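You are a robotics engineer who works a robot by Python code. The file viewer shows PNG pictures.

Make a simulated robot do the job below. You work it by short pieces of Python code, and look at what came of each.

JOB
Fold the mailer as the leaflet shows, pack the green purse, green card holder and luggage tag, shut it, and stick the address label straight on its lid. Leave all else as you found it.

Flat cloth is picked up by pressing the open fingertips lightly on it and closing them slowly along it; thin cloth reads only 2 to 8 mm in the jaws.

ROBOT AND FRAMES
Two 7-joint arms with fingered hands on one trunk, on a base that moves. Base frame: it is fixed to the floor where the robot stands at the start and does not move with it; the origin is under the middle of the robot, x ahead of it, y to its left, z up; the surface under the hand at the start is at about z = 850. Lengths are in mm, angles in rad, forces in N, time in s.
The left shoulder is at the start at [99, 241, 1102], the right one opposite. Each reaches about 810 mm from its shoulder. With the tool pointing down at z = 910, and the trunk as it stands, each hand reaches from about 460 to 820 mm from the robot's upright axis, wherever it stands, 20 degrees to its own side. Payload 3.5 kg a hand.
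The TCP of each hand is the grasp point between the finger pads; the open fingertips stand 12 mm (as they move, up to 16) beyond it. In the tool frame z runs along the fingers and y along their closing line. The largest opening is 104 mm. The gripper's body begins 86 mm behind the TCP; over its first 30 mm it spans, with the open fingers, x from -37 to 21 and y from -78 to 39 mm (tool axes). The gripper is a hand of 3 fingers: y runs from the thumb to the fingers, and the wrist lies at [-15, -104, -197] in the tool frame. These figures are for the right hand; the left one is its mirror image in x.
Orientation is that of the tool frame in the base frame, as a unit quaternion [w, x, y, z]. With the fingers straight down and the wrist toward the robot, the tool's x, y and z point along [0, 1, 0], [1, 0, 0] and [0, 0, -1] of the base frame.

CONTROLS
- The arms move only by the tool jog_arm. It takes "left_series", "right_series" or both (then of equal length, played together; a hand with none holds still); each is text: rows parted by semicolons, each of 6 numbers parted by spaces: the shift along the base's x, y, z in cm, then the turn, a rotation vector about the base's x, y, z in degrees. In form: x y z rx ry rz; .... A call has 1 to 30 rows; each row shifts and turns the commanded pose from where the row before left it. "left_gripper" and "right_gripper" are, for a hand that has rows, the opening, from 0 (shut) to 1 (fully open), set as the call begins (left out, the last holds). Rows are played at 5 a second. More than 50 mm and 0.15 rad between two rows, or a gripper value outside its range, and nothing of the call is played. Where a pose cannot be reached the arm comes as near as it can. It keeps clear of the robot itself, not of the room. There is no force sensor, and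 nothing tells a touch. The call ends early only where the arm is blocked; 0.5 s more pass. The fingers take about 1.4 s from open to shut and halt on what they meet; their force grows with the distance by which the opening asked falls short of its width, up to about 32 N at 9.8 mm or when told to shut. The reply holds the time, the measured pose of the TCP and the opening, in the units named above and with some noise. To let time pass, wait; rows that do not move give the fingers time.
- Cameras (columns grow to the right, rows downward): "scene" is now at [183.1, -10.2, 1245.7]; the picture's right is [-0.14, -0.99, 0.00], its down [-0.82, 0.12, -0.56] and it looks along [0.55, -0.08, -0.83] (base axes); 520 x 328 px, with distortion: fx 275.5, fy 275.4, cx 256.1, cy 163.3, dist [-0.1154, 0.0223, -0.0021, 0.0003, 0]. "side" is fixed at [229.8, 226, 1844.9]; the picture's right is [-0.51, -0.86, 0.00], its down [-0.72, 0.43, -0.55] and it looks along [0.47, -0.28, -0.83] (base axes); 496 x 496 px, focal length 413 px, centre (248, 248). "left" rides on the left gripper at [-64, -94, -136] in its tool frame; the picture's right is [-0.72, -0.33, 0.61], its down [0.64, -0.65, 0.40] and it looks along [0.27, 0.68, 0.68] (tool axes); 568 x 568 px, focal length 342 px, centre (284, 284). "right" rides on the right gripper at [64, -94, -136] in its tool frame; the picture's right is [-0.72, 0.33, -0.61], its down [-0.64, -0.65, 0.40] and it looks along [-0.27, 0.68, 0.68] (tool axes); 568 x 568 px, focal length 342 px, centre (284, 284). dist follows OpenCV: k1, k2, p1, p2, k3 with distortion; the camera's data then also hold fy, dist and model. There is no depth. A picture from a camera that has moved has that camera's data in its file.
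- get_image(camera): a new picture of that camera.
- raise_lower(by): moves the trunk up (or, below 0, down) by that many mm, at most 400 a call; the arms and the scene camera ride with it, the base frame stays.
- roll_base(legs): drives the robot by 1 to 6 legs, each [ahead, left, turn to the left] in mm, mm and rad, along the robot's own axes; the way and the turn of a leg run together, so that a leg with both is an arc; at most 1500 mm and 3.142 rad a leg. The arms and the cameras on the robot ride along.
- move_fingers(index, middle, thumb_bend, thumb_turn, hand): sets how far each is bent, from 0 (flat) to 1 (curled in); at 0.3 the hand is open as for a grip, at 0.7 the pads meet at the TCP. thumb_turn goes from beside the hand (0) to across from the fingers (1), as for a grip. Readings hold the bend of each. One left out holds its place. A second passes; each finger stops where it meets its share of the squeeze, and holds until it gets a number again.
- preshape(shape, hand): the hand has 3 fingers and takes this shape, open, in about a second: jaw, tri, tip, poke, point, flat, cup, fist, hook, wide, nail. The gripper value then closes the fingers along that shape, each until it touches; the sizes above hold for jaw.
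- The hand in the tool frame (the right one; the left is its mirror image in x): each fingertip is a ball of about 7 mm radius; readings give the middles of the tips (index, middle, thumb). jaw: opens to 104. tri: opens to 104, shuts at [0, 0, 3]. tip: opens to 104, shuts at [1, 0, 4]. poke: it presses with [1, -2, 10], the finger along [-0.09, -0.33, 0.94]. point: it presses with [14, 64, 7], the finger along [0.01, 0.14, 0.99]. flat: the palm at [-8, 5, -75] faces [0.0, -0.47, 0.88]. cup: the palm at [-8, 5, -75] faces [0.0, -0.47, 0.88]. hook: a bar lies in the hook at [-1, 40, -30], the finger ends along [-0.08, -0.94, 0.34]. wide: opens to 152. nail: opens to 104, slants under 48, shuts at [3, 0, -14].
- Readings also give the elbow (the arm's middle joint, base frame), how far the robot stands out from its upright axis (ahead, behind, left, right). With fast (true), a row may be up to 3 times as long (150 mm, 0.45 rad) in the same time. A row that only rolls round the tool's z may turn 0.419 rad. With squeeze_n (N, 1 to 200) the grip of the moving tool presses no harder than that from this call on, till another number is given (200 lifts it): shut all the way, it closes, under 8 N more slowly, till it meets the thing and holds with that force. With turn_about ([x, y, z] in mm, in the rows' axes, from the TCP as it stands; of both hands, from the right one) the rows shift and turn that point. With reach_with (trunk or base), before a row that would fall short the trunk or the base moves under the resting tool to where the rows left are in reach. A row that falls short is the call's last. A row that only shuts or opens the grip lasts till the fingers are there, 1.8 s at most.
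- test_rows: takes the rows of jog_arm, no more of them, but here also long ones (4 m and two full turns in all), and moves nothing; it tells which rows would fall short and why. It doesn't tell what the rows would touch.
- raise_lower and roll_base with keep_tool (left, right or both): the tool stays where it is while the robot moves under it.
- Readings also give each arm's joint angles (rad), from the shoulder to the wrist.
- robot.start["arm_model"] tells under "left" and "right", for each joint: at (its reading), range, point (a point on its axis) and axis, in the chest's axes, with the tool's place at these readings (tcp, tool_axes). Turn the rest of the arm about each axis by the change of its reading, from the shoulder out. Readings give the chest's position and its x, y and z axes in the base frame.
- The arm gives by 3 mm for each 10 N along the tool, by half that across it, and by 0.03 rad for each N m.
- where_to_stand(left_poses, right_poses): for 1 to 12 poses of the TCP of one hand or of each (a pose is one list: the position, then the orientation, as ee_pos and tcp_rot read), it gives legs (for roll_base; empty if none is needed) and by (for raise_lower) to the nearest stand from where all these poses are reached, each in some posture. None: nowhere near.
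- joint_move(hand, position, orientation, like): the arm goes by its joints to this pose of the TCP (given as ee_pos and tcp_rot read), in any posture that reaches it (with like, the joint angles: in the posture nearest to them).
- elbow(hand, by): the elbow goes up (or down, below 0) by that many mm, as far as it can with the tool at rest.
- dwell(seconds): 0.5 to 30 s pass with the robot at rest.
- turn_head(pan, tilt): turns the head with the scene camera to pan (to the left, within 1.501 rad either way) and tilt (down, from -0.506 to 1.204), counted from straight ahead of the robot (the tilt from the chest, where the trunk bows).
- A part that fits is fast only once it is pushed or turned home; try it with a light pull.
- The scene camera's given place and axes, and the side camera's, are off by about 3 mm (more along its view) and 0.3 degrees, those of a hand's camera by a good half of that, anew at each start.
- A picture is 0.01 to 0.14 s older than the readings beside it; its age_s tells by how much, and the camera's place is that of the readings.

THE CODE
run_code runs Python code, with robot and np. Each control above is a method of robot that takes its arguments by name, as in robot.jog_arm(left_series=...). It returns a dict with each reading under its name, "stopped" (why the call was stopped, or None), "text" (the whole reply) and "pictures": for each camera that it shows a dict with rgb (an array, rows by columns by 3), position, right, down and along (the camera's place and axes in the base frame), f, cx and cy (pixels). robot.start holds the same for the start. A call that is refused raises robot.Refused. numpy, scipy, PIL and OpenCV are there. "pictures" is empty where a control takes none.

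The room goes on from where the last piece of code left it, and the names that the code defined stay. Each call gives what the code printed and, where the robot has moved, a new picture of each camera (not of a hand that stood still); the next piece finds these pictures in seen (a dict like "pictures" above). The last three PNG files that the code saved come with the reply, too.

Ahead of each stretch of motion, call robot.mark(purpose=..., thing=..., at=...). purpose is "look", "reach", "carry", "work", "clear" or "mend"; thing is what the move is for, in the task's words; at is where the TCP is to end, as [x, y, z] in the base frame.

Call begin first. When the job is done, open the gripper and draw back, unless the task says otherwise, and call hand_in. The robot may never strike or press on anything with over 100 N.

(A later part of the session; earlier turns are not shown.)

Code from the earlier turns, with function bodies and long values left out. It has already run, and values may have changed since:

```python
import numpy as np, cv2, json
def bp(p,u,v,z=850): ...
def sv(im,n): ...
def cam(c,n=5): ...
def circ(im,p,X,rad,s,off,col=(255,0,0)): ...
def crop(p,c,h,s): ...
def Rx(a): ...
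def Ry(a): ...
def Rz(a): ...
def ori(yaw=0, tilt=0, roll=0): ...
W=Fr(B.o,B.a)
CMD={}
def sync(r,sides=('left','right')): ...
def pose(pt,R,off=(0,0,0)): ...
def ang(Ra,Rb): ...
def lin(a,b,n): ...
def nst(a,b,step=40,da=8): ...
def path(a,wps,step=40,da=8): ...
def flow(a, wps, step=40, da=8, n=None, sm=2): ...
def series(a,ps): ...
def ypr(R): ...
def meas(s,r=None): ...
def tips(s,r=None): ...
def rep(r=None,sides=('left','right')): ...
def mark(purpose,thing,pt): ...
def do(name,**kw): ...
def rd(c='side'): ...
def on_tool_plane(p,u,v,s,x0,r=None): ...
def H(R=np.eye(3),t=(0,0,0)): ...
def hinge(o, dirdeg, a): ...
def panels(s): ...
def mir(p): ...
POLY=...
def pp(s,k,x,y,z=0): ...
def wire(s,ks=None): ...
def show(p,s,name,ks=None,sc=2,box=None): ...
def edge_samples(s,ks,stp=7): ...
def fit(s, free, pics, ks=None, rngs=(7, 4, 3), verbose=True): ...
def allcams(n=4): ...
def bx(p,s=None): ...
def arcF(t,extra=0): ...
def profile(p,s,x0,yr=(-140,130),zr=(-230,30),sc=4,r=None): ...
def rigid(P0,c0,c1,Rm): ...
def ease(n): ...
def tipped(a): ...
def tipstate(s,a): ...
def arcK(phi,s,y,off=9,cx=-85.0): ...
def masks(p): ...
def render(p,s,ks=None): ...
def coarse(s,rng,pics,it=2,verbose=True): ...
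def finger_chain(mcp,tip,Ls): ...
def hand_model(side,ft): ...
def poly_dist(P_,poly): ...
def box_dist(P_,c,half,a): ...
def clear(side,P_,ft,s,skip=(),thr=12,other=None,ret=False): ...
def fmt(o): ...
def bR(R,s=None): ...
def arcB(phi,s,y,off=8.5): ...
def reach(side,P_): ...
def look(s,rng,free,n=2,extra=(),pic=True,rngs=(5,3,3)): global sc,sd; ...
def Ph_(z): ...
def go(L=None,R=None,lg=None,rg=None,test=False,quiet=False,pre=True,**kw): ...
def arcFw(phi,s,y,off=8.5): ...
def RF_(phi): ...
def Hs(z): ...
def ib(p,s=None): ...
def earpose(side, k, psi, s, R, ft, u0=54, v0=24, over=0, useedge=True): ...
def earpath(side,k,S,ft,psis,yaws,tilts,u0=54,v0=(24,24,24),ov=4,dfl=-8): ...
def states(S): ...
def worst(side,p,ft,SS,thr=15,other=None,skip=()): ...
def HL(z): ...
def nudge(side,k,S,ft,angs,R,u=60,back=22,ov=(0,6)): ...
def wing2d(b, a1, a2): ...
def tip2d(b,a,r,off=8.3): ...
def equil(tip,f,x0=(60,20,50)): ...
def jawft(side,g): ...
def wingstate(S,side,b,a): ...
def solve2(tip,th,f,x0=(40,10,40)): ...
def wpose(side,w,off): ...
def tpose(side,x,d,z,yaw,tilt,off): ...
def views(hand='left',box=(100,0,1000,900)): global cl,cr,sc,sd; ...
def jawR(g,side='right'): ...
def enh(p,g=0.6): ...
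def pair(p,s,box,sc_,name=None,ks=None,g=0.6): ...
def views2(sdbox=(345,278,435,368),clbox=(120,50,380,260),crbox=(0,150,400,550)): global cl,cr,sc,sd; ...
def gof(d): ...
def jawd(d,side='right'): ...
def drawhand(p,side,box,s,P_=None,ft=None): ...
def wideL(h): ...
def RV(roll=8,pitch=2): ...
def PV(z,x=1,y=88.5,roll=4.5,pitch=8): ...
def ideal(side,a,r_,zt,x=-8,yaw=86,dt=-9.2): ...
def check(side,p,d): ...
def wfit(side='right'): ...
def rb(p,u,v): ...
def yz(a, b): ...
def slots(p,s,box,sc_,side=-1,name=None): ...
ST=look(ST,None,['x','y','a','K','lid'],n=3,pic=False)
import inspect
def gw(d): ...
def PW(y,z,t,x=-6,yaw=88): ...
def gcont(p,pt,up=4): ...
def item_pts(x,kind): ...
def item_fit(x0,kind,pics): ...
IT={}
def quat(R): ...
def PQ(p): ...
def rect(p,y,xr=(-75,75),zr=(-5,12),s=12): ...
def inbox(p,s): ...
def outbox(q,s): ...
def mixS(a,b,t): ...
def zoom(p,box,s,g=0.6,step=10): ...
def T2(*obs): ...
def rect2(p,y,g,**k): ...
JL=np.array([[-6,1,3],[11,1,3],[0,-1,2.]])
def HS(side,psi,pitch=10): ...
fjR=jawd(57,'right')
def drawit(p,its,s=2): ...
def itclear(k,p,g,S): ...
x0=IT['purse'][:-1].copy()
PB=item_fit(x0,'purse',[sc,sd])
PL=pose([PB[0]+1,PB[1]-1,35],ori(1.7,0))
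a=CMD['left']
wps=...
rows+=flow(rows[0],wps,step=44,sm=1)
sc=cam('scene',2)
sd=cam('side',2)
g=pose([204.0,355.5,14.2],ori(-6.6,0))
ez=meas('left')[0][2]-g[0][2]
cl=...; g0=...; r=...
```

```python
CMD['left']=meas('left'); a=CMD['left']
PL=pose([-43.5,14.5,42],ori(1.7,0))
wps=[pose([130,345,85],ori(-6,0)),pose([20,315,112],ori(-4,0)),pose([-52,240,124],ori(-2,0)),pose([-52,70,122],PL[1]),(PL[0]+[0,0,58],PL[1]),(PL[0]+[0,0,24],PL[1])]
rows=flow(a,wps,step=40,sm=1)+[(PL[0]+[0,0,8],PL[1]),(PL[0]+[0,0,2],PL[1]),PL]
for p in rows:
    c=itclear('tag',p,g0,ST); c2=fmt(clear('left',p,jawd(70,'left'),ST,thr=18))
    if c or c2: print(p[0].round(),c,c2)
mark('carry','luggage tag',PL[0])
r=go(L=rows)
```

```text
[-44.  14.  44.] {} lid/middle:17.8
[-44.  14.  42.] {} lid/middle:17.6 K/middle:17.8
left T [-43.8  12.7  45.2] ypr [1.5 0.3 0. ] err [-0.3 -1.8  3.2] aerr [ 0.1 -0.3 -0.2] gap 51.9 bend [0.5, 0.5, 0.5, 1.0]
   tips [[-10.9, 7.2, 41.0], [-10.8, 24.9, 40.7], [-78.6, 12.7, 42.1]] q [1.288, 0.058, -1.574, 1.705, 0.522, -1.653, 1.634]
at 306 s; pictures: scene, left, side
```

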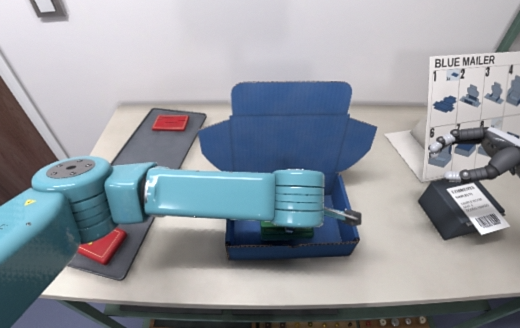

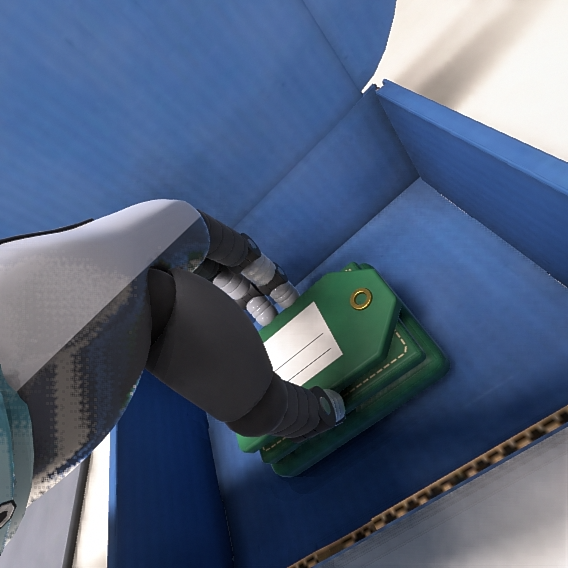

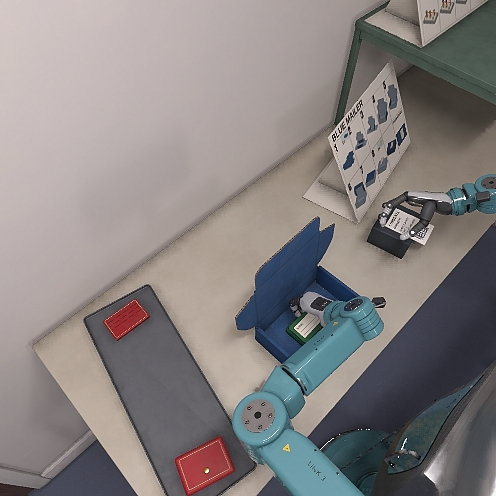

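```python
ST.update(K=85.2,lid=-0.3,lL=0,lR=0,tuck=0)
def PT(k,loc,S=None):
    M=panels(S or ST)[k]; return (M@np.array([*loc,1.]))[:3]
print(POLY['lR'][5:7],PT('tuck',[25,-30,0]).round(1),ib(PT('tuck',[25,-30,0])).round(1),PT('tuck',[25,-30,10]).round(1),PT('lR',[48,95,-8.7]).round(1))
a=meas('left')
for tilt in(-5,5,12):
  for yaw in (0,-10):
    R_=bR(ori(yaw,tilt)); TP=pose(PT('tuck',[22,-30,0]),R_,[0,0,3.5])
    wps=[(a[0]+[-4,0,80],a[1]),pose(bx([0,-12,230]),R_),pose(bx([45,-25,318]),R_),(TP[0]+[4,0,68],R_),TP]
    rows=flow(a,wps,step=40,sm=1); print(tilt,yaw,len(rows),reach('left',rows))
def sweep(side,ths,S,d=57,u=48,v=95,pitch=10,ps=((0,45,90,135,178),(92,88,78,58,42))):
    k='lR' if side=='right' else 'lL'; sg=np.sign(POLY[k][5][1]); fj=jawd(d,side); out=[]
    for th in ths:
        s=dict(S,**{k:th}); R_=bR(HS(side,np.interp(th,*ps),pitch),S); M=panels(s)[k]
        tl=(fj[:2]@R_.T)@M[:3,:3]; ref=np.array([tl[:,0].mean(),tl[:,1].mean(),tl[:,2].max()])
        T=M[:3,3]+M[:3,:3]@(np.array([u,sg*v,-8.5])-ref); out.append(((T,R_),s))
    return out
SW=sweep('right',[0,20,40,60,80,100,120,140,158,170,178],ST)
for p,s in SW: print(s['lR'],ib(p[0]).round(),fmt(clear('right',p,fjR,s,thr=12,other=(TP,JL))))
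print(reach('right',[(SW[0][0][0]+[8,-45,5],SW[0][0][1])]+[p for p,s in SW]))
```

```text
[(62.2, 67), (62.2, 122.5)] [ 54.2 -14.  246.1] [ 98.2 -30.  246.1] [ 44.2 -14.3 246.9] [  59.6 -141.4  165.6]
-5 0 11 every row is in reach
-5 -10 11 every row is in reach
5 0 11 every row is in reach
5 -10 11 every row is in reach
12 0 11 every row is in reach
12 -10 11 every row is in reach
0 [  72. -162.  169.] lR/idxtip:0.5 lR/midtip:2.2 lR/index:7.4
20 [  56. -162.  170.] lR/idxtip:0.5 lR/midtip:3.1 lR/index:11.1
40 [  40. -155.  171.] lR/idxtip:0.5 lR/midtip:3.7
60 [  26. -143.  173.] lR/idxtip:0.5 lR/midtip:3.9
80 [  17. -126.  173.] lR/idxtip:0.5 lR/midtip:3.8
100 [  14. -106.  174.] lR/idxtip:0.5 lR/midtip:3.4
120 [ 18. -85. 173.] lR/idxtip:0.5 lR/midtip:2.9
140 [ 28. -66. 173.] lR/idxtip:0.5 lR/midtip:2.4 lR/middle:9.3 lR/index:11.1
158 [ 41. -53. 172.] lR/idxtip:0.5 lR/midtip:1.9 lR/middle:5.5 lR/index:8.8
170 [ 52. -46. 171.] lR/idxtip:0.5 lR/midtip:1.6 lR/middle:2.8 lR/index:7.1 lid/middle:7.7 lid/midtip:7.7 lid/idxtip:8.9
178 [ 59. -43. 170.] lR/idxtip:0.5 lR/middle:1.1 lR/midtip:1.1 lid/middle:2.1 lid/midtip:2.1 lid/idxtip:2.2 lR/index:5.9 lid/index:7.1
right hand would fall short: row 11, 12 (row 11: the arm would meet the other arm; short by 3.0 mm and 0.017 rad; the last pose is in reach with the trunk moved by -50.0 mm; with reach_with the robot looks for a place from which t
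at 306 s; pictures: scene, side
```

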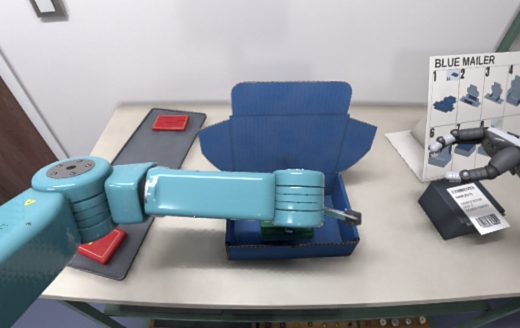

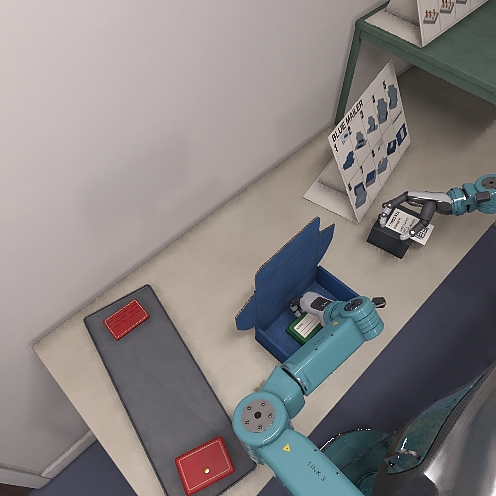

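```python
mark('clear','luggage tag',PL[0]+[0,0,70])
a=CMD['left']
r=go(L=[(a[0]-[0,0,1.2],a[1])],lg=66/152,quiet=True); CMD['left']=meas('left'); a=CMD['left']; print(a[0].round(1),r['left_finger_gap'])
R_=bR(ori(0,-4)); TP=pose(PT('tuck',[20,-25,0]),R_,[0,0,3.5])
wps=[(a[0]+[-4,0,75],a[1]),pose(bx([5,-12,235]),R_),pose(bx([48,-22,322]),R_),(TP[0]+[5,0,74],R_),(TP[0]+[3,0,35],R_),TP]
rowsL=[(a[0]+[0,0,22],a[1])]; rowsL+=flow(rowsL[0],wps,step=36,sm=1)
CMD['right']=meas('right'); p0=SW[0][0]
ap=(p0[0]+[10,-42,4],p0[1]); ap2=(p0[0]+[7,-4,0],p0[1])
n=len(rowsL); rowsR=[CMD['right']]*(n-7)+flow(CMD['right'],[(ap[0]+[-25,-8,10],ap[1]),ap],n=5,sm=1)+lin(ap,ap2,2)
fj=jawd(80,'left')
for pl,pr in zip(rowsL,rowsR): print(ib(pl[0]).round(),fmt(clear('left',pl,fj,ST,thr=16)),'|',ib(pr[0]).round(),fmt(clear('right',pr,fjR,ST,thr=16)))
mark('reach','lid of the mailer and its right flap',TP[0])
r=go(L=rowsL,R=rowsR)
sc=cam('scene',2); sd=cam('side',2); cl=cam('left',1); cr=cam('right',1)
S3=fit(ST,['x','y','a','K','lid'],[sc,sd,cr,cl],ks=['base','F','K','lid','tuck','lL','lR','oL','oR'],rngs=(5,3,3))
sv(np.hstack([show(cl,ST,None,sc=1.5 if False else 2)[:, :900],show(cr,ST,None,sc=2)[:,:900]]),'a.png')
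```

```text
[-42.4  12.7  43.7] 56.4
[ 2. -0. 66.]  | [ -24. -238.  216.] 
[ 0. -1. 99.]  | [ -24. -238.  216.] 
[ -0.  -2. 132.]  | [ -24. -238.  216.] 
[  1.  -5. 165.]  | [ -24. -238.  216.] 
[  3.  -8. 197.]  | [ -24. -238.  216.] 
[  7. -12. 230.]  | [ -24. -238.  216.] 
[ 18. -15. 260.]  | [  -3. -231.  207.] 
[ 32. -18. 290.] tuck/middle:11.8 tuck/midtip:11.8 | [  18. -224.  199.] 
[ 51. -21. 312.] tuck/idxtip:14.5 tuck/midtip:14.6 | [  39. -217.  190.] 
[ 76. -24. 318.]  | [  60. -210.  181.] 
[ 96. -25. 305.]  | [  81. -204.  173.] 
[101. -25. 278.]  | [  80. -185.  171.] lR/idxtip:9.7 lR/midtip:12.7
[ 98. -25. 245.]  | [  79. -166.  169.] lR/idxtip:7.3 lR/midtip:9.1 lR/index:14.3
left T [ 51.9  -7.5 241.5] ypr [ 1.9 -3.9 -0.1] err [-1.9  1.6 -3.1] aerr [-0.1 -0.1  0.1] gap 65.7 bend [0.44, 0.44, 0.45, 0.99]
   tips [[91.9, -12.2, 234.8], [91.1, 5.6, 235.1], [10.7, -8.8, 241.5]] q [1.895, -0.079, -1.573, 1.206, 1.21, -1.485, 1.332]
right T [  37.  -149.5  166.7] ypr [ 4.9  1.2 79.7] err [-2.4  1.2 -1.8] aerr [-0.3 -0.2  0. ] gap 43.8 bend [0.53, 0.53, 0.52, 1.0]
   tips [[65.6, -142.2, 171.6], [65.4, -145.4, 154.7], [8.0, -148.0, 165.8]] q [0.84, 1.094, -0.988, 1.527, -0.298, 0.618, 2.866]
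481 medres 0.31 {'x': '-45.4+-0.2', 'y': '12.4+-0.1', 'a': '1.8+-0.1', 'K': '86.0+-0.2', 'lid': '-1.7+-0.4'}
at 311 s; pictures: scene, right, left, side, a.png
```

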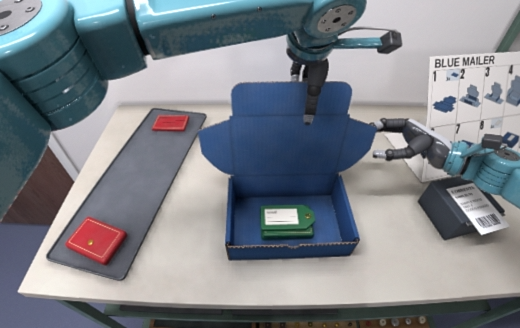

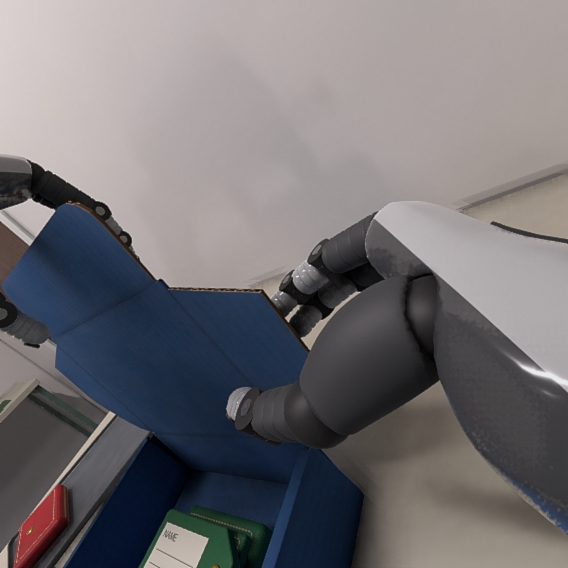

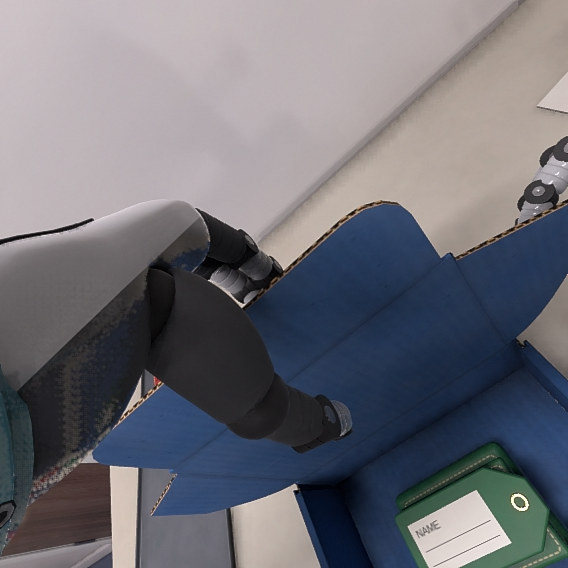

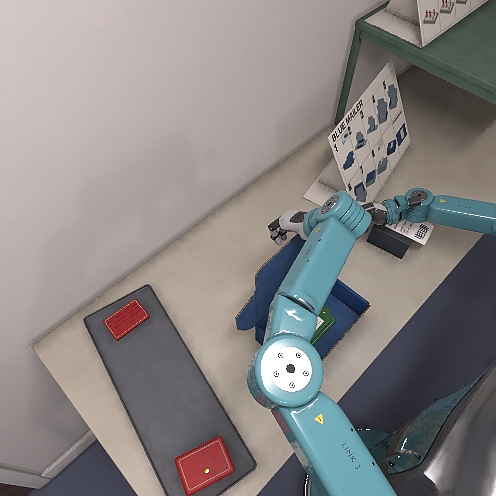

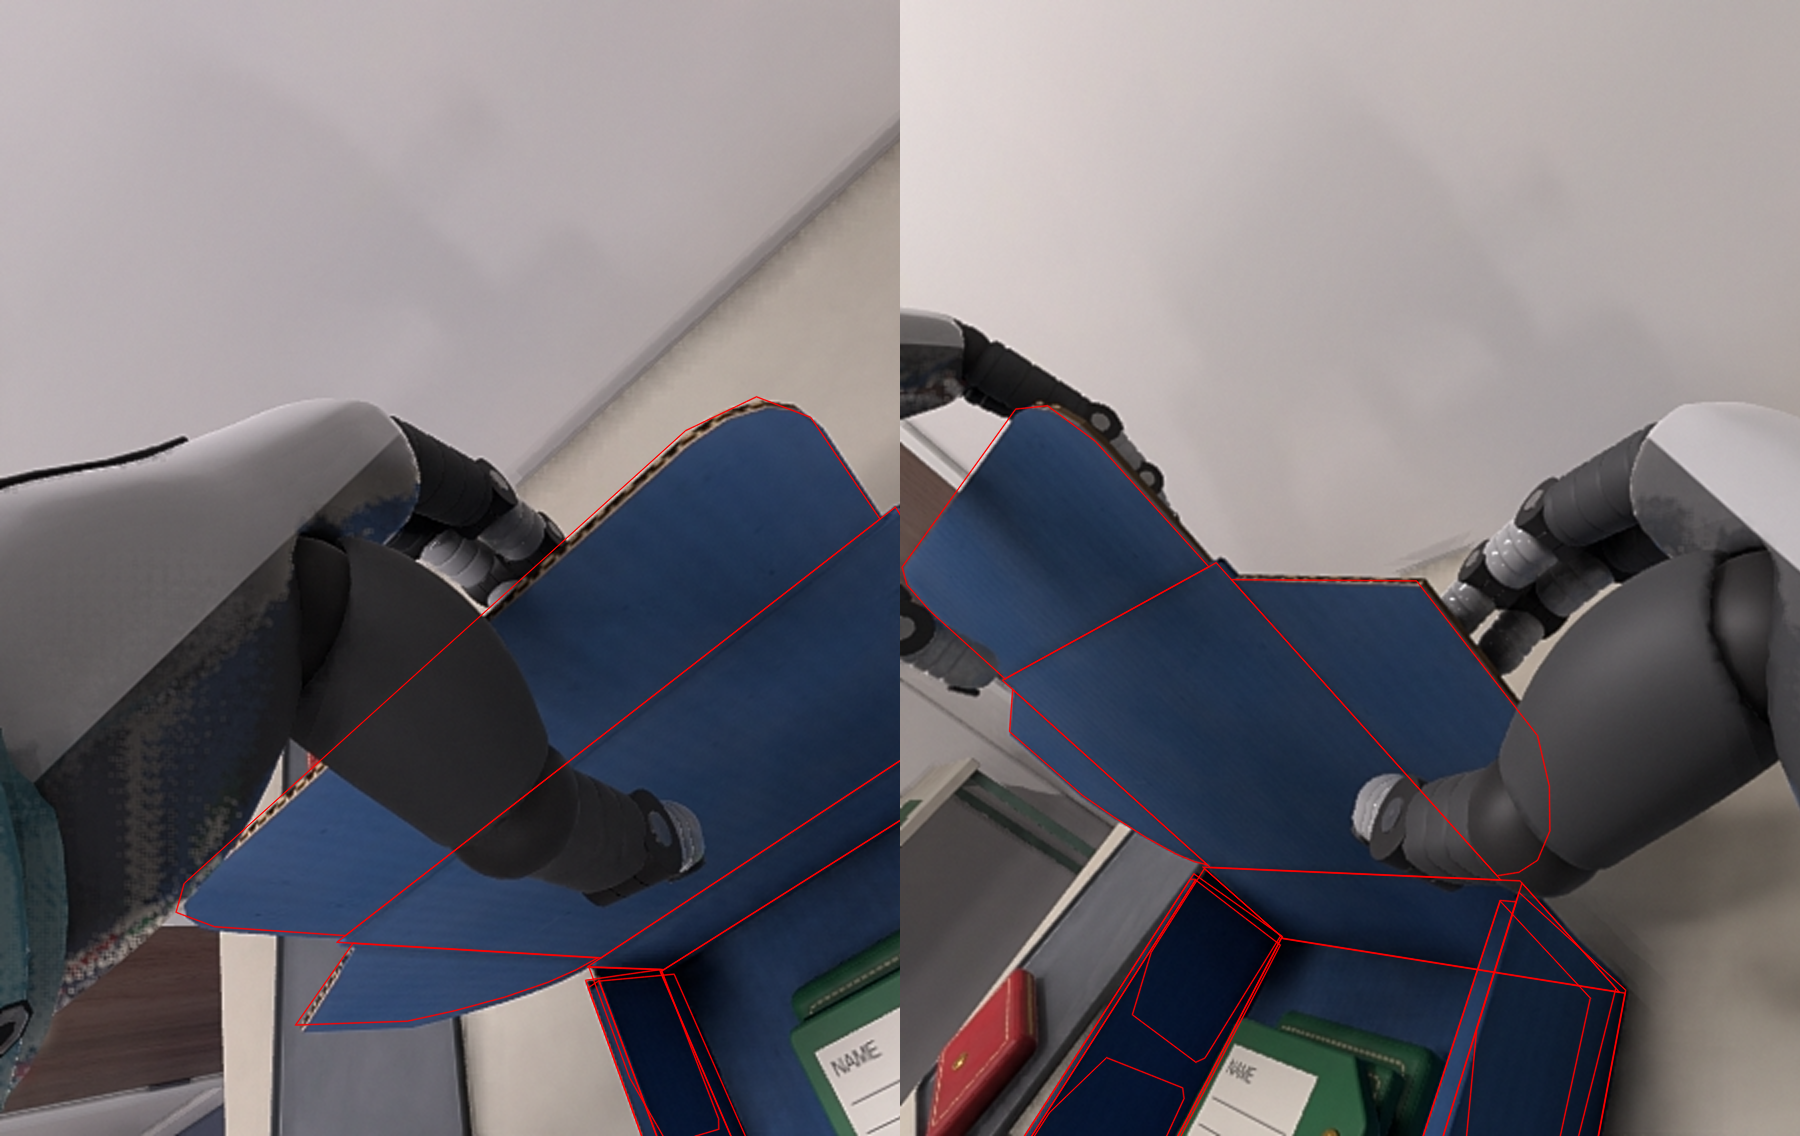

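```python
CMD['left']=meas('left'); a=CMD['left']; CMD['right']=meas('right')
mark('work','lid of the mailer: hold it',a[0])
b=(a[0]+[1.5,0,0],a[1])
r=go(L=[b],lg=0,squeeze_n=200)
r=go(L=[(b[0]+[-0.3,0,-3.5],b[1])])
sc=cam('scene',2); sd=cam('side',2); cl=cam('left',1); cr=cam('right',1)
S3=fit(ST,['x','y','a','K','lid','tuck'],[sc,sd,cr,cl],ks=['base','F','K','lid','tuck','lL','lR','oL','oR'],rngs=(5,3,3))
ST.update({k:S3[k] for k in('x','y','a','K','lid','tuck')})
SW=sweep('right',[0,20,40,60,80,100,120,140,158,170,178],ST)
print(reach('right',[p for p,s in SW]))
print(PT('tuck',[17,-20,0]).round(1))
```

```text
left T [ 53.7  -7.5 242. ] ypr [ 1.9 -3.9 -0.1] err [ 0.2 -0.   0.5] aerr [0. 0. 0.] gap 51.9 bend [0.5, 0.5, 0.5, 1.0]
   tips [[86.2, -12.0, 236.0], [85.0, 3.8, 235.8], [18.8, -9.0, 240.7]] q [1.894, -0.08, -1.573, 1.199, 1.21, -1.484, 1.326]
left T [ 53.3  -7.5 237.9] ypr [ 1.9 -3.9 -0.1] err [ 0.2 -0.  -0.1] aerr [0. 0. 0.] gap 5.5 bend [0.68, 0.7, 0.64, 1.0]
   tips [[61.0, -13.4, 233.0], [58.6, 3.9, 232.6], [37.5, -7.0, 236.1]] q [1.888, -0.079, -1.576, 1.204, 1.204, -1.48, 1.332]
465 medres 0.28 {'x': '-45.4+-0.2', 'y': '12.7+-0.2', 'a': '1.7+-0.1', 'K': '85.5+-0.2', 'lid': '0.0+-0.3', 'tuck': '1.7+-0.5'}
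every row is in reach
[ 50.   -4.4 238.3]
at 313 s; pictures: scene, left, side
```

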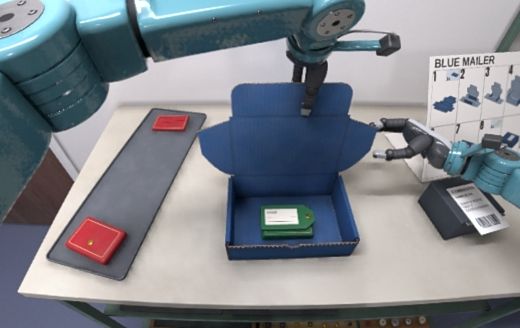

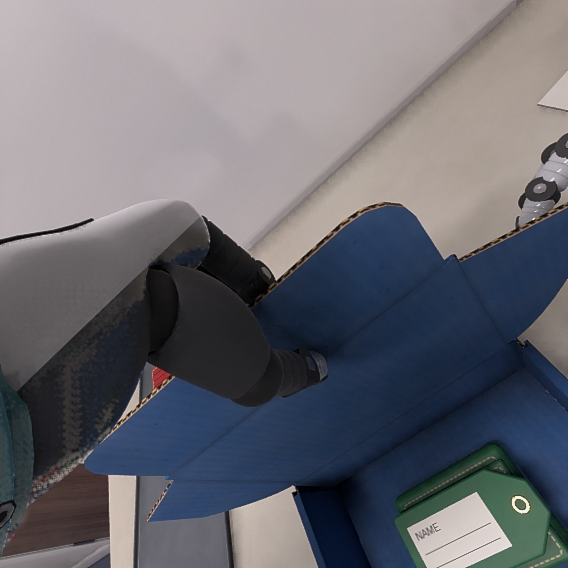

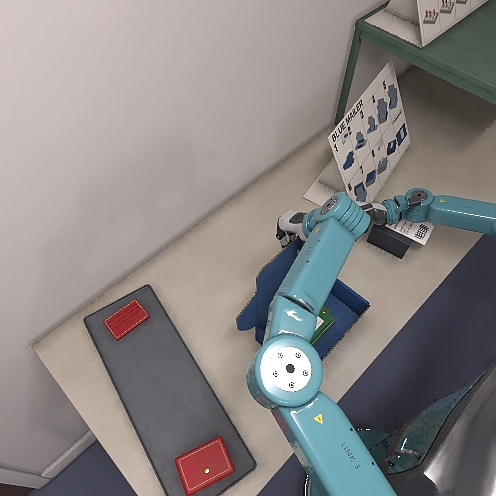

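```python
g_=robot.get_image(camera='left'); print([k for k in g_.keys()][:8], g_.get('left_finger_gap'), g_.get('left_fingertips'))
a=CMD['left']; b=(a[0]+[-0.3,0,-3.5],a[1])
rowsR=[(SW[0][0][0]+[3,0,0],SW[0][0][1])]+[p for p,s in SW[:6]]
mark('work','right lid flap of the mailer: fold it in',rowsR[-1][0])
r=go(L=[b]*len(rowsR),R=rowsR)
sc=cam('scene',2); sd=cam('side',2); cl=cam('left',1); cr=cam('right',1)
S2=dict(ST,lR=100)
S3=fit(S2,['x','y','a','K','lid','tuck'],[sc,sd,cr,cl],ks=['base','F','K','lid','tuck','lL','oL','oR'],rngs=(5,3,3))
pair(sc,S2,(190,70,420,270),4,'a.png'); pair(cl,S2,(280,150,568,480),3,'b.png')
```

```text
['stopped', 'text', 'taken', 'pictures'] None None
left T [ 53.6  -8.1 234.3] ypr [ 1.5 -4.   0.3] err [ 0.8 -0.6 -0.2] aerr [ 0.4  0.  -0.3] gap 0.2 bend [0.72, 0.7, 0.67, 1.0]
   tips [[52.6, -13.7, 231.9], [59.2, 2.9, 229.4], [43.2, -4.8, 233.1]] q [1.885, -0.075, -1.578, 1.216, 1.199, -1.478, 1.333]
right T [-30.  -94.5 174.3] ypr [-17.7  -2.7  80.1] err [-0.8 -1.3  1. ] aerr [ 0.2  0.4 -0.4] gap 44.7 bend [0.53, 0.53, 0.52, 1.0]
   tips [[-0.5, -96.8, 178.9], [-1.9, -99.6, 162.0], [-57.0, -83.7, 173.7]] q [0.215, 1.141, -0.52, 2.19, 0.054, -0.143, 2.416]
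48 medres 0.88 {'x': '-52.0+-0.7', 'y': '10.8+-1.1', 'a': '2.2+-0.4', 'K': '85.8+-1.1', 'lid': '-3.5+-1.7', 'tuck': '1.9+-3.3'}
at 315 s; pictures: scene, right, left, side, a.png, b.png
```

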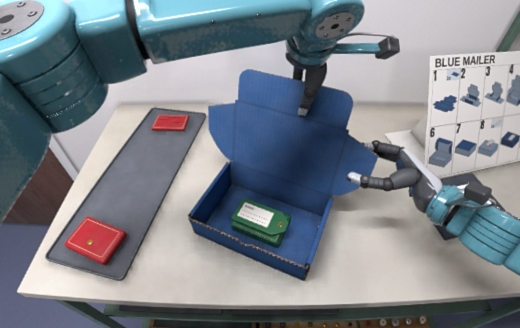

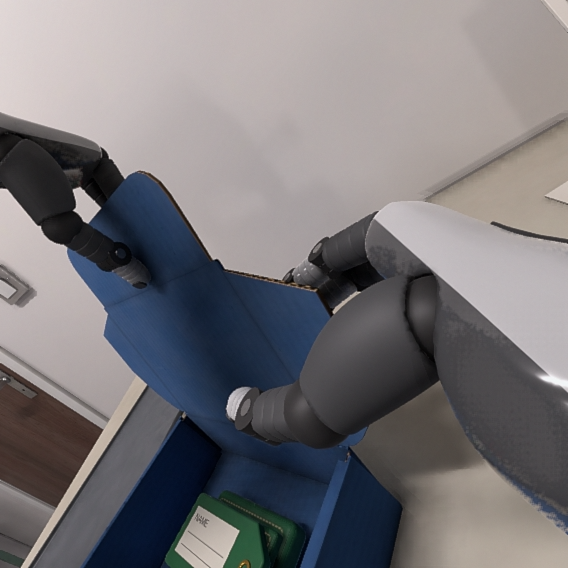

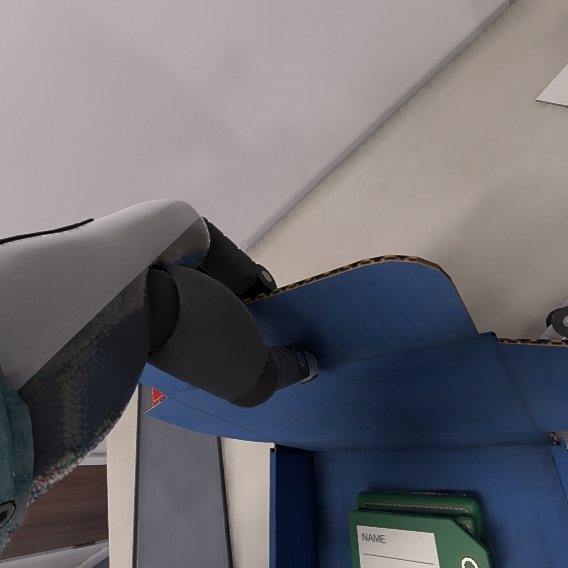

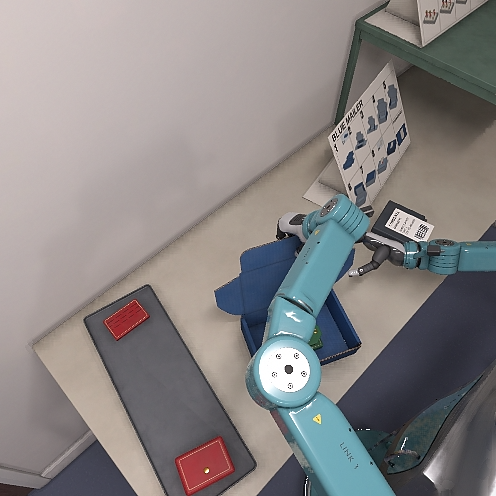

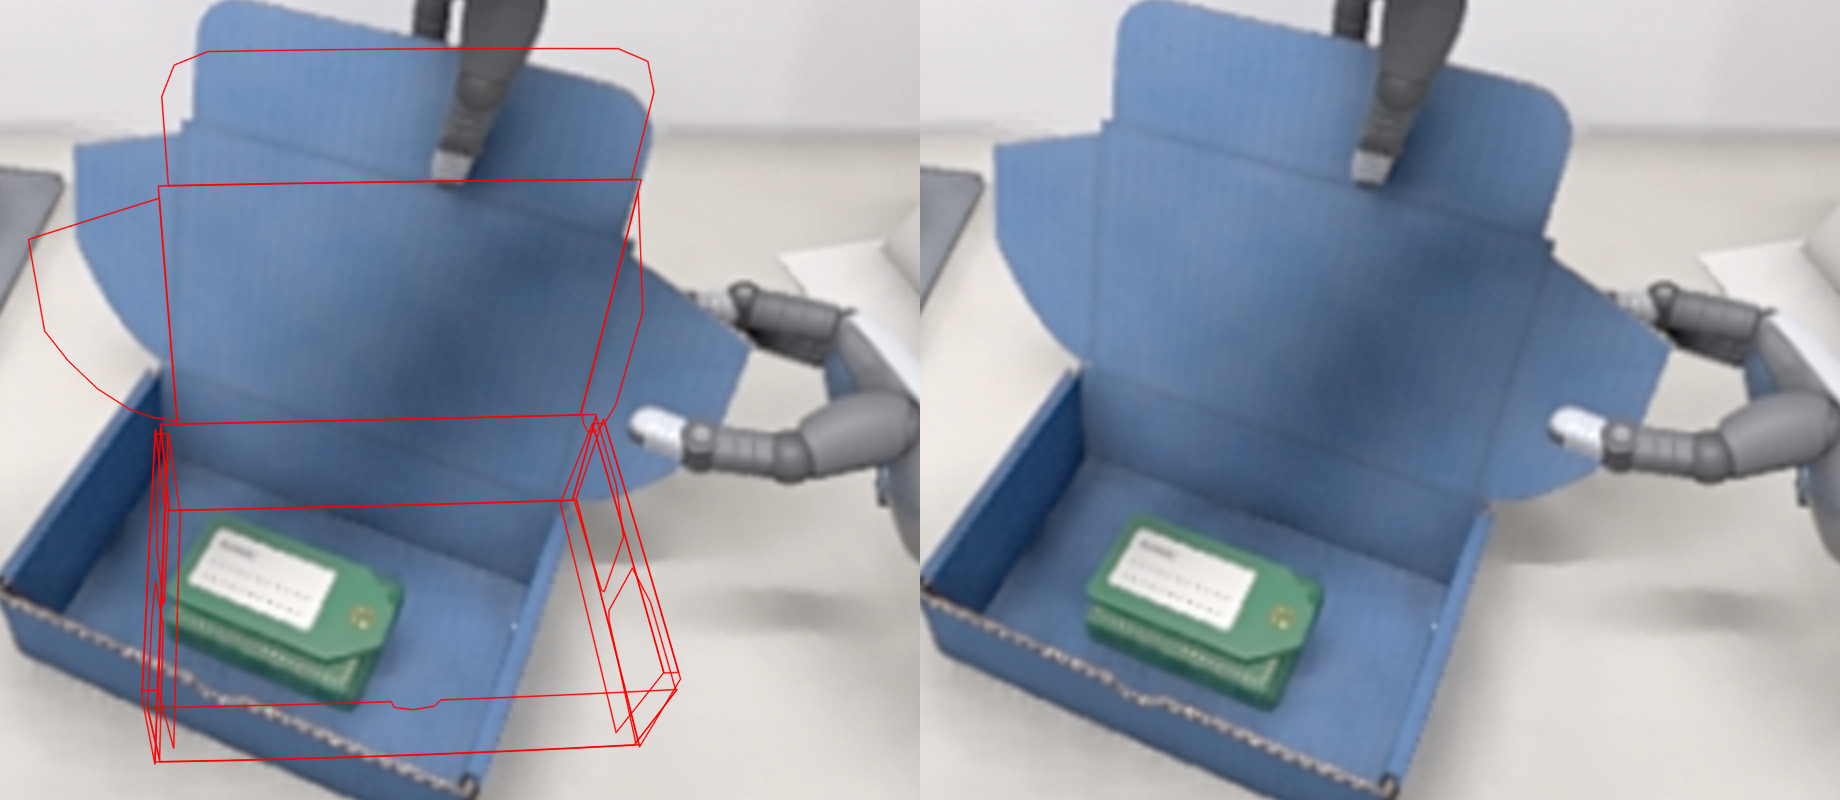

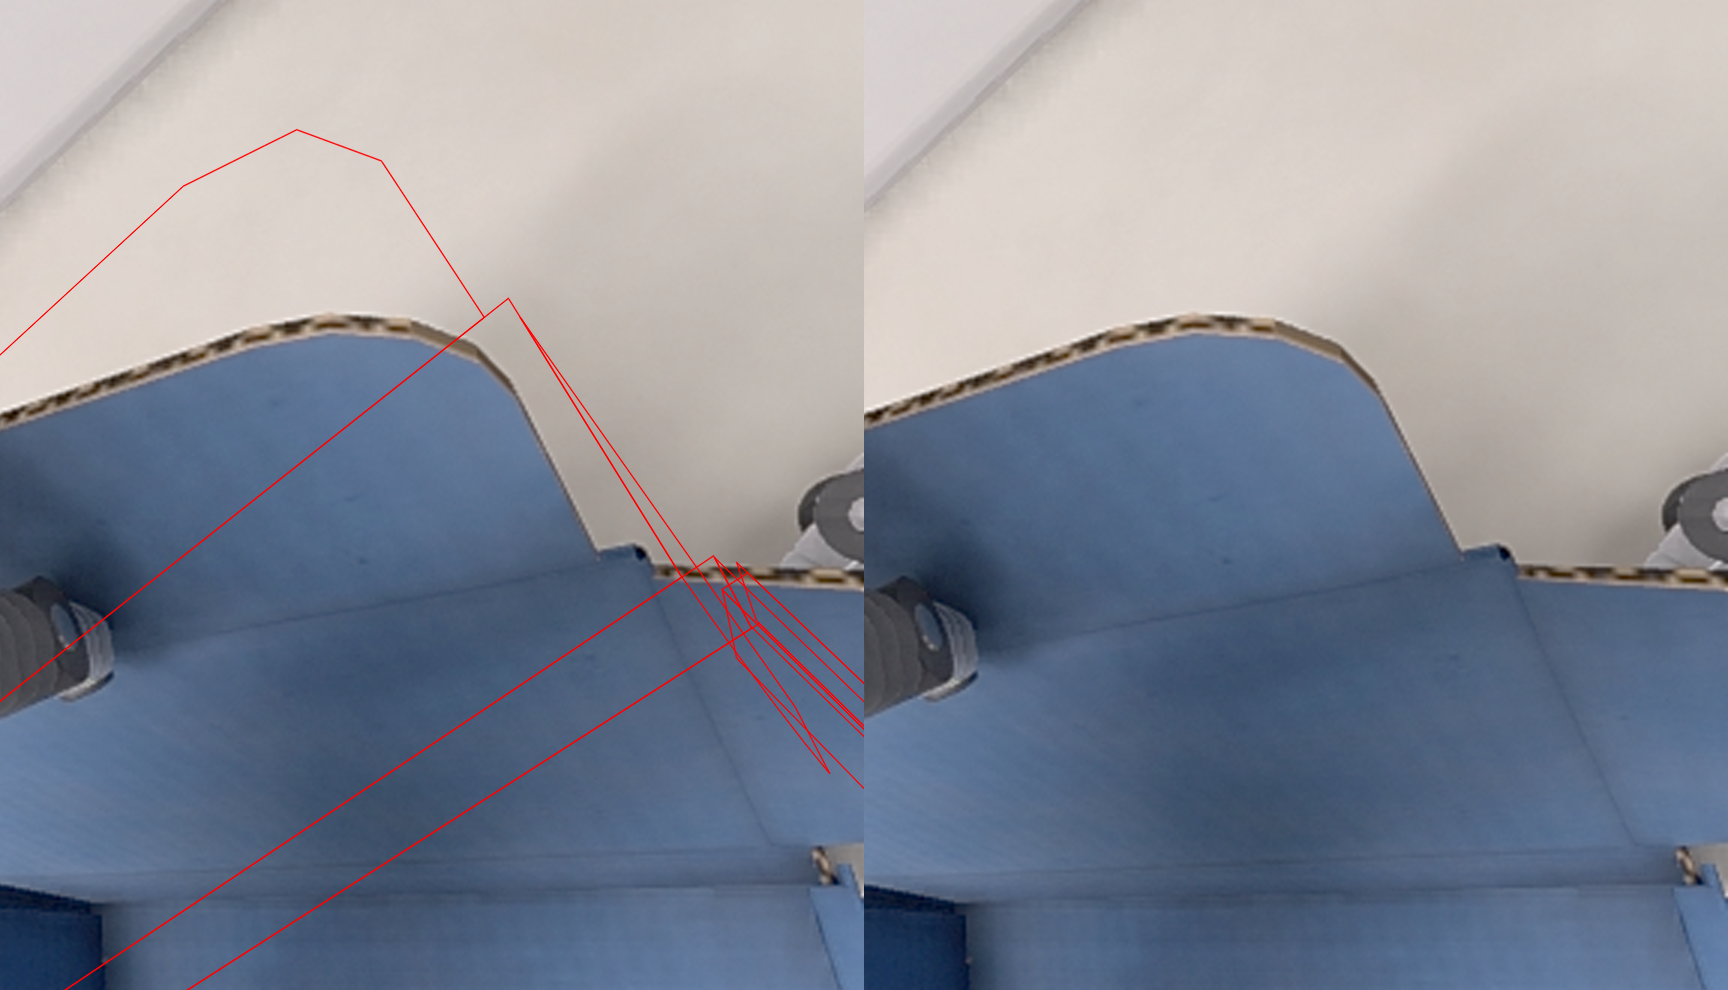

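```python
sc=cam('scene',3); sd=cam('side',3); cl=cam('left',2); cr=cam('right',2)
S2=dict(ST,x=-40,y=50,a=-22,lR=6)
S3=coarse(S2,{'x':25,'y':25,'a':8},[sc,sd],it=3) if False else S2
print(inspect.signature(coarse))
# corners read off the scene picture
c1=W.l(bp(sc,187,217,850+72)); c2=W.l(bp(sc,306,268,850+72)); print(c1.round(),c2.round(),np.linalg.norm(c1-c2))
aa=np.degrees(np.arctan2(-(c1-c2)[0],(c1-c2)[1])); ctr=(c1+c2)/2+Rz(aa)@[82,0,0]
S2=dict(ST,x=ctr[0],y=ctr[1],a=aa,lR=6)
S3=fit(S2,['x','y','a','K','lid','tuck','lR'],[sc,sd,cr,cl],ks=['base','F','K','lid','tuck','lL','lR','oL','oR'],rngs=(10,6,4,3))
pair(sc,S3,(170,60,420,290),3,'a.png'); pair(cr,S3,(40,150,420,560),2,'b.png')
print(ib(tips('right'),S3).round(1),ib(tips('left'),S3).round(1))
```

```text
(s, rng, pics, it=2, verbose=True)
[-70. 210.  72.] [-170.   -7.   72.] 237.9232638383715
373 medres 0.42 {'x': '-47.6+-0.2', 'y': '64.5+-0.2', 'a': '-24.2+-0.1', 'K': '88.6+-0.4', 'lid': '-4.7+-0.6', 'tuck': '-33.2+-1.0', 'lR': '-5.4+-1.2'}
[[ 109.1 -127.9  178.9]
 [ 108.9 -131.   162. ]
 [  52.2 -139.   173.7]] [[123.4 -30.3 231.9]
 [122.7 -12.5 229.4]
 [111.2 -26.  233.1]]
at 315 s; pictures: a.png, b.png
```

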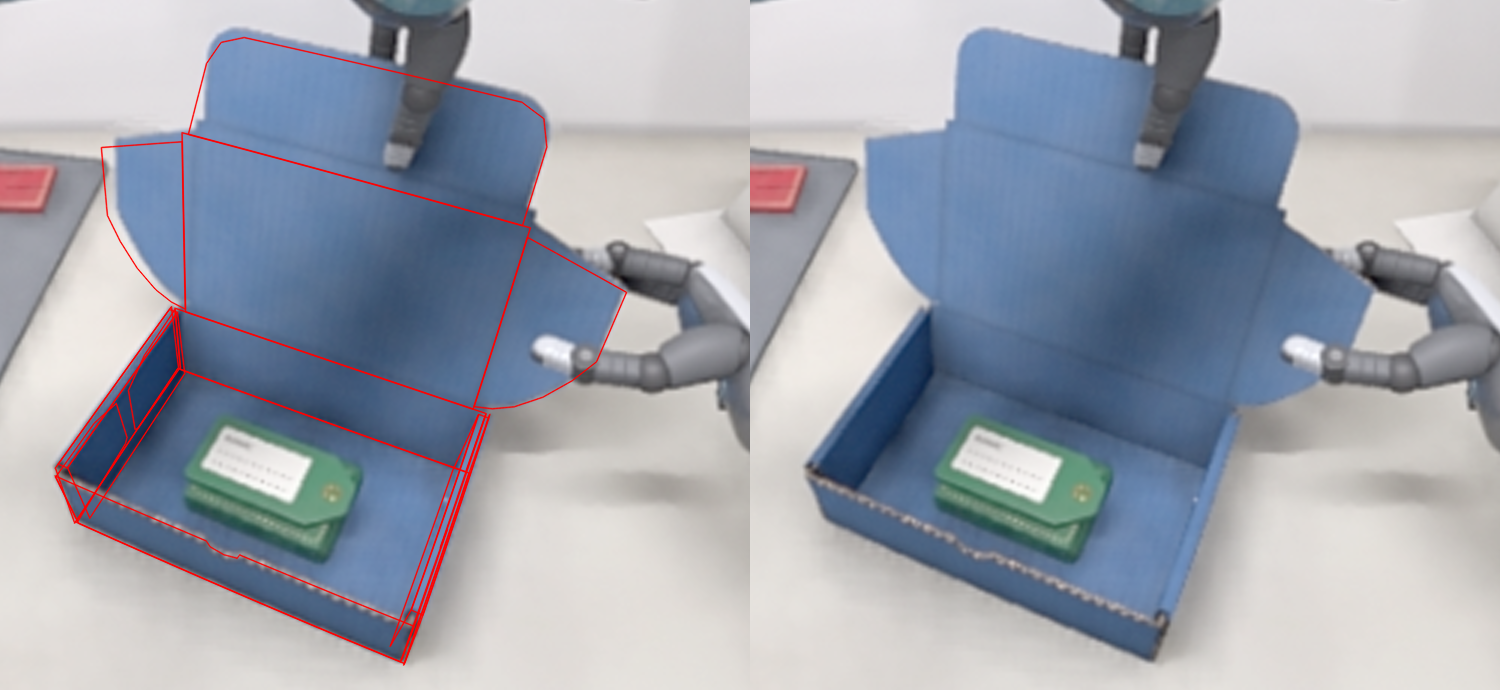

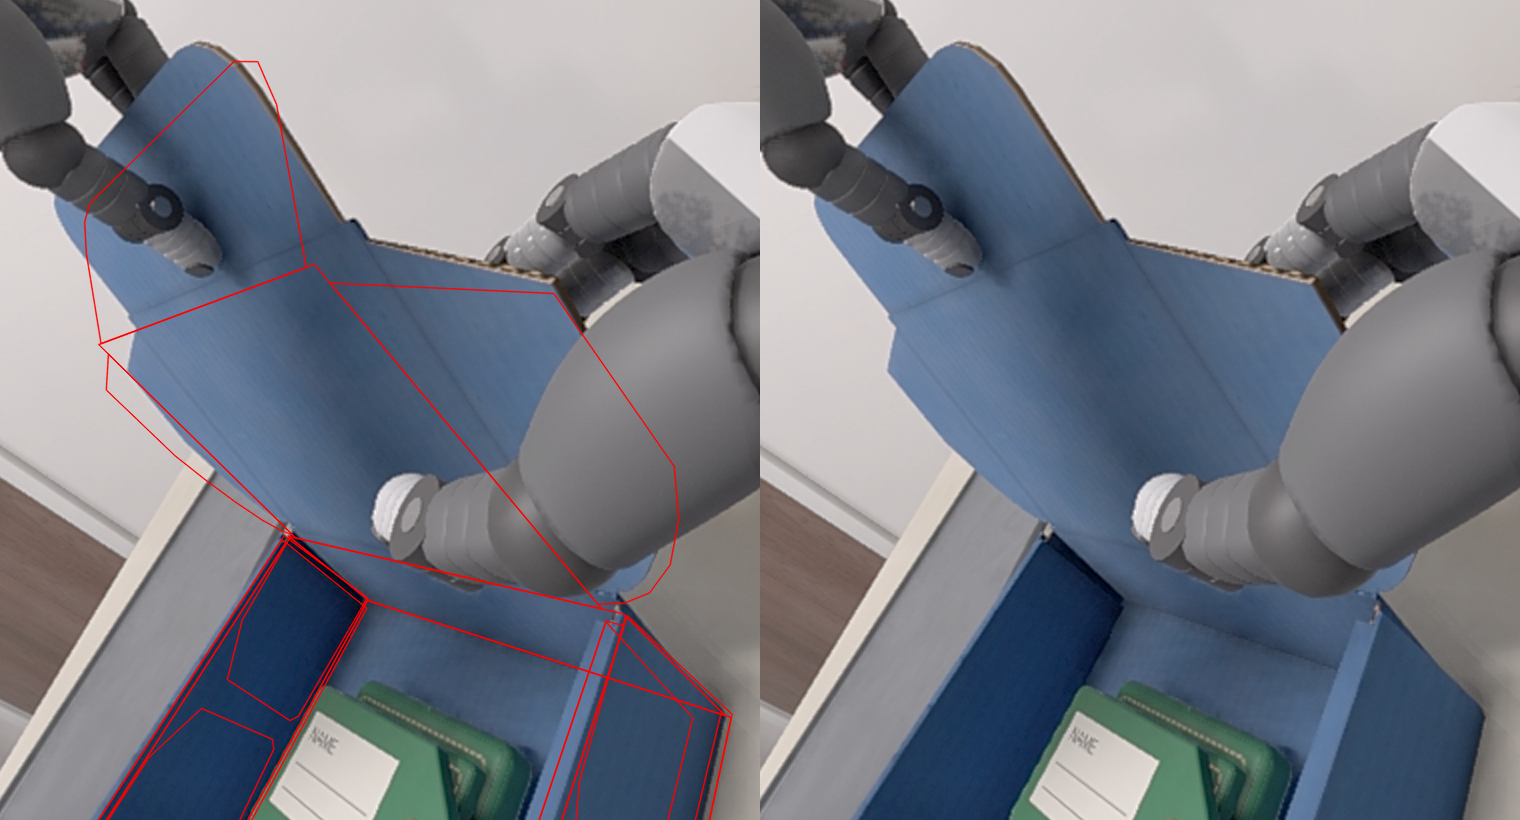

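```python
S2=dict(S3,K=84,lid=-8,tuck=5,lR=5)
S3=fit(S2,['x','y','a','K','lid','tuck','lR','F'],[sc,sd,cr,cl],ks=['base','F','K','lid','tuck','lL','lR','oL','oR'],rngs=(10,6,4,3))
ST.update(S3)
pair(sc,S3,(170,60,420,290),3,'a.png'); pair(cr,S3,(40,150,420,560),2,'b.png')
print(ib(tips('right'),S3).round(1),ib(tips('left'),S3).round(1),ib(PT('lR',[20,95,0])).round(1))
```

```text
480 medres 0.46 {'x': '-47.9+-0.2', 'y': '63.7+-0.2', 'a': '-24.1+-0.1', 'K': '85.1+-0.4', 'lid': '-6.8+-0.6', 'tuck': '-0.9+-0.7', 'lR': '5.4+-1.3', 'F': '84.1+-0.6'}
[[ 108.7 -127.2  178.9]
 [ 108.5 -130.4  162. ]
 [  51.8 -138.3  173.7]] [[123.3 -29.7 231.9]
 [122.6 -11.9 229.4]
 [111.1 -25.4 233.1]] [ 100.1 -129.4  165.2]
at 315 s; pictures: a.png, b.png
```

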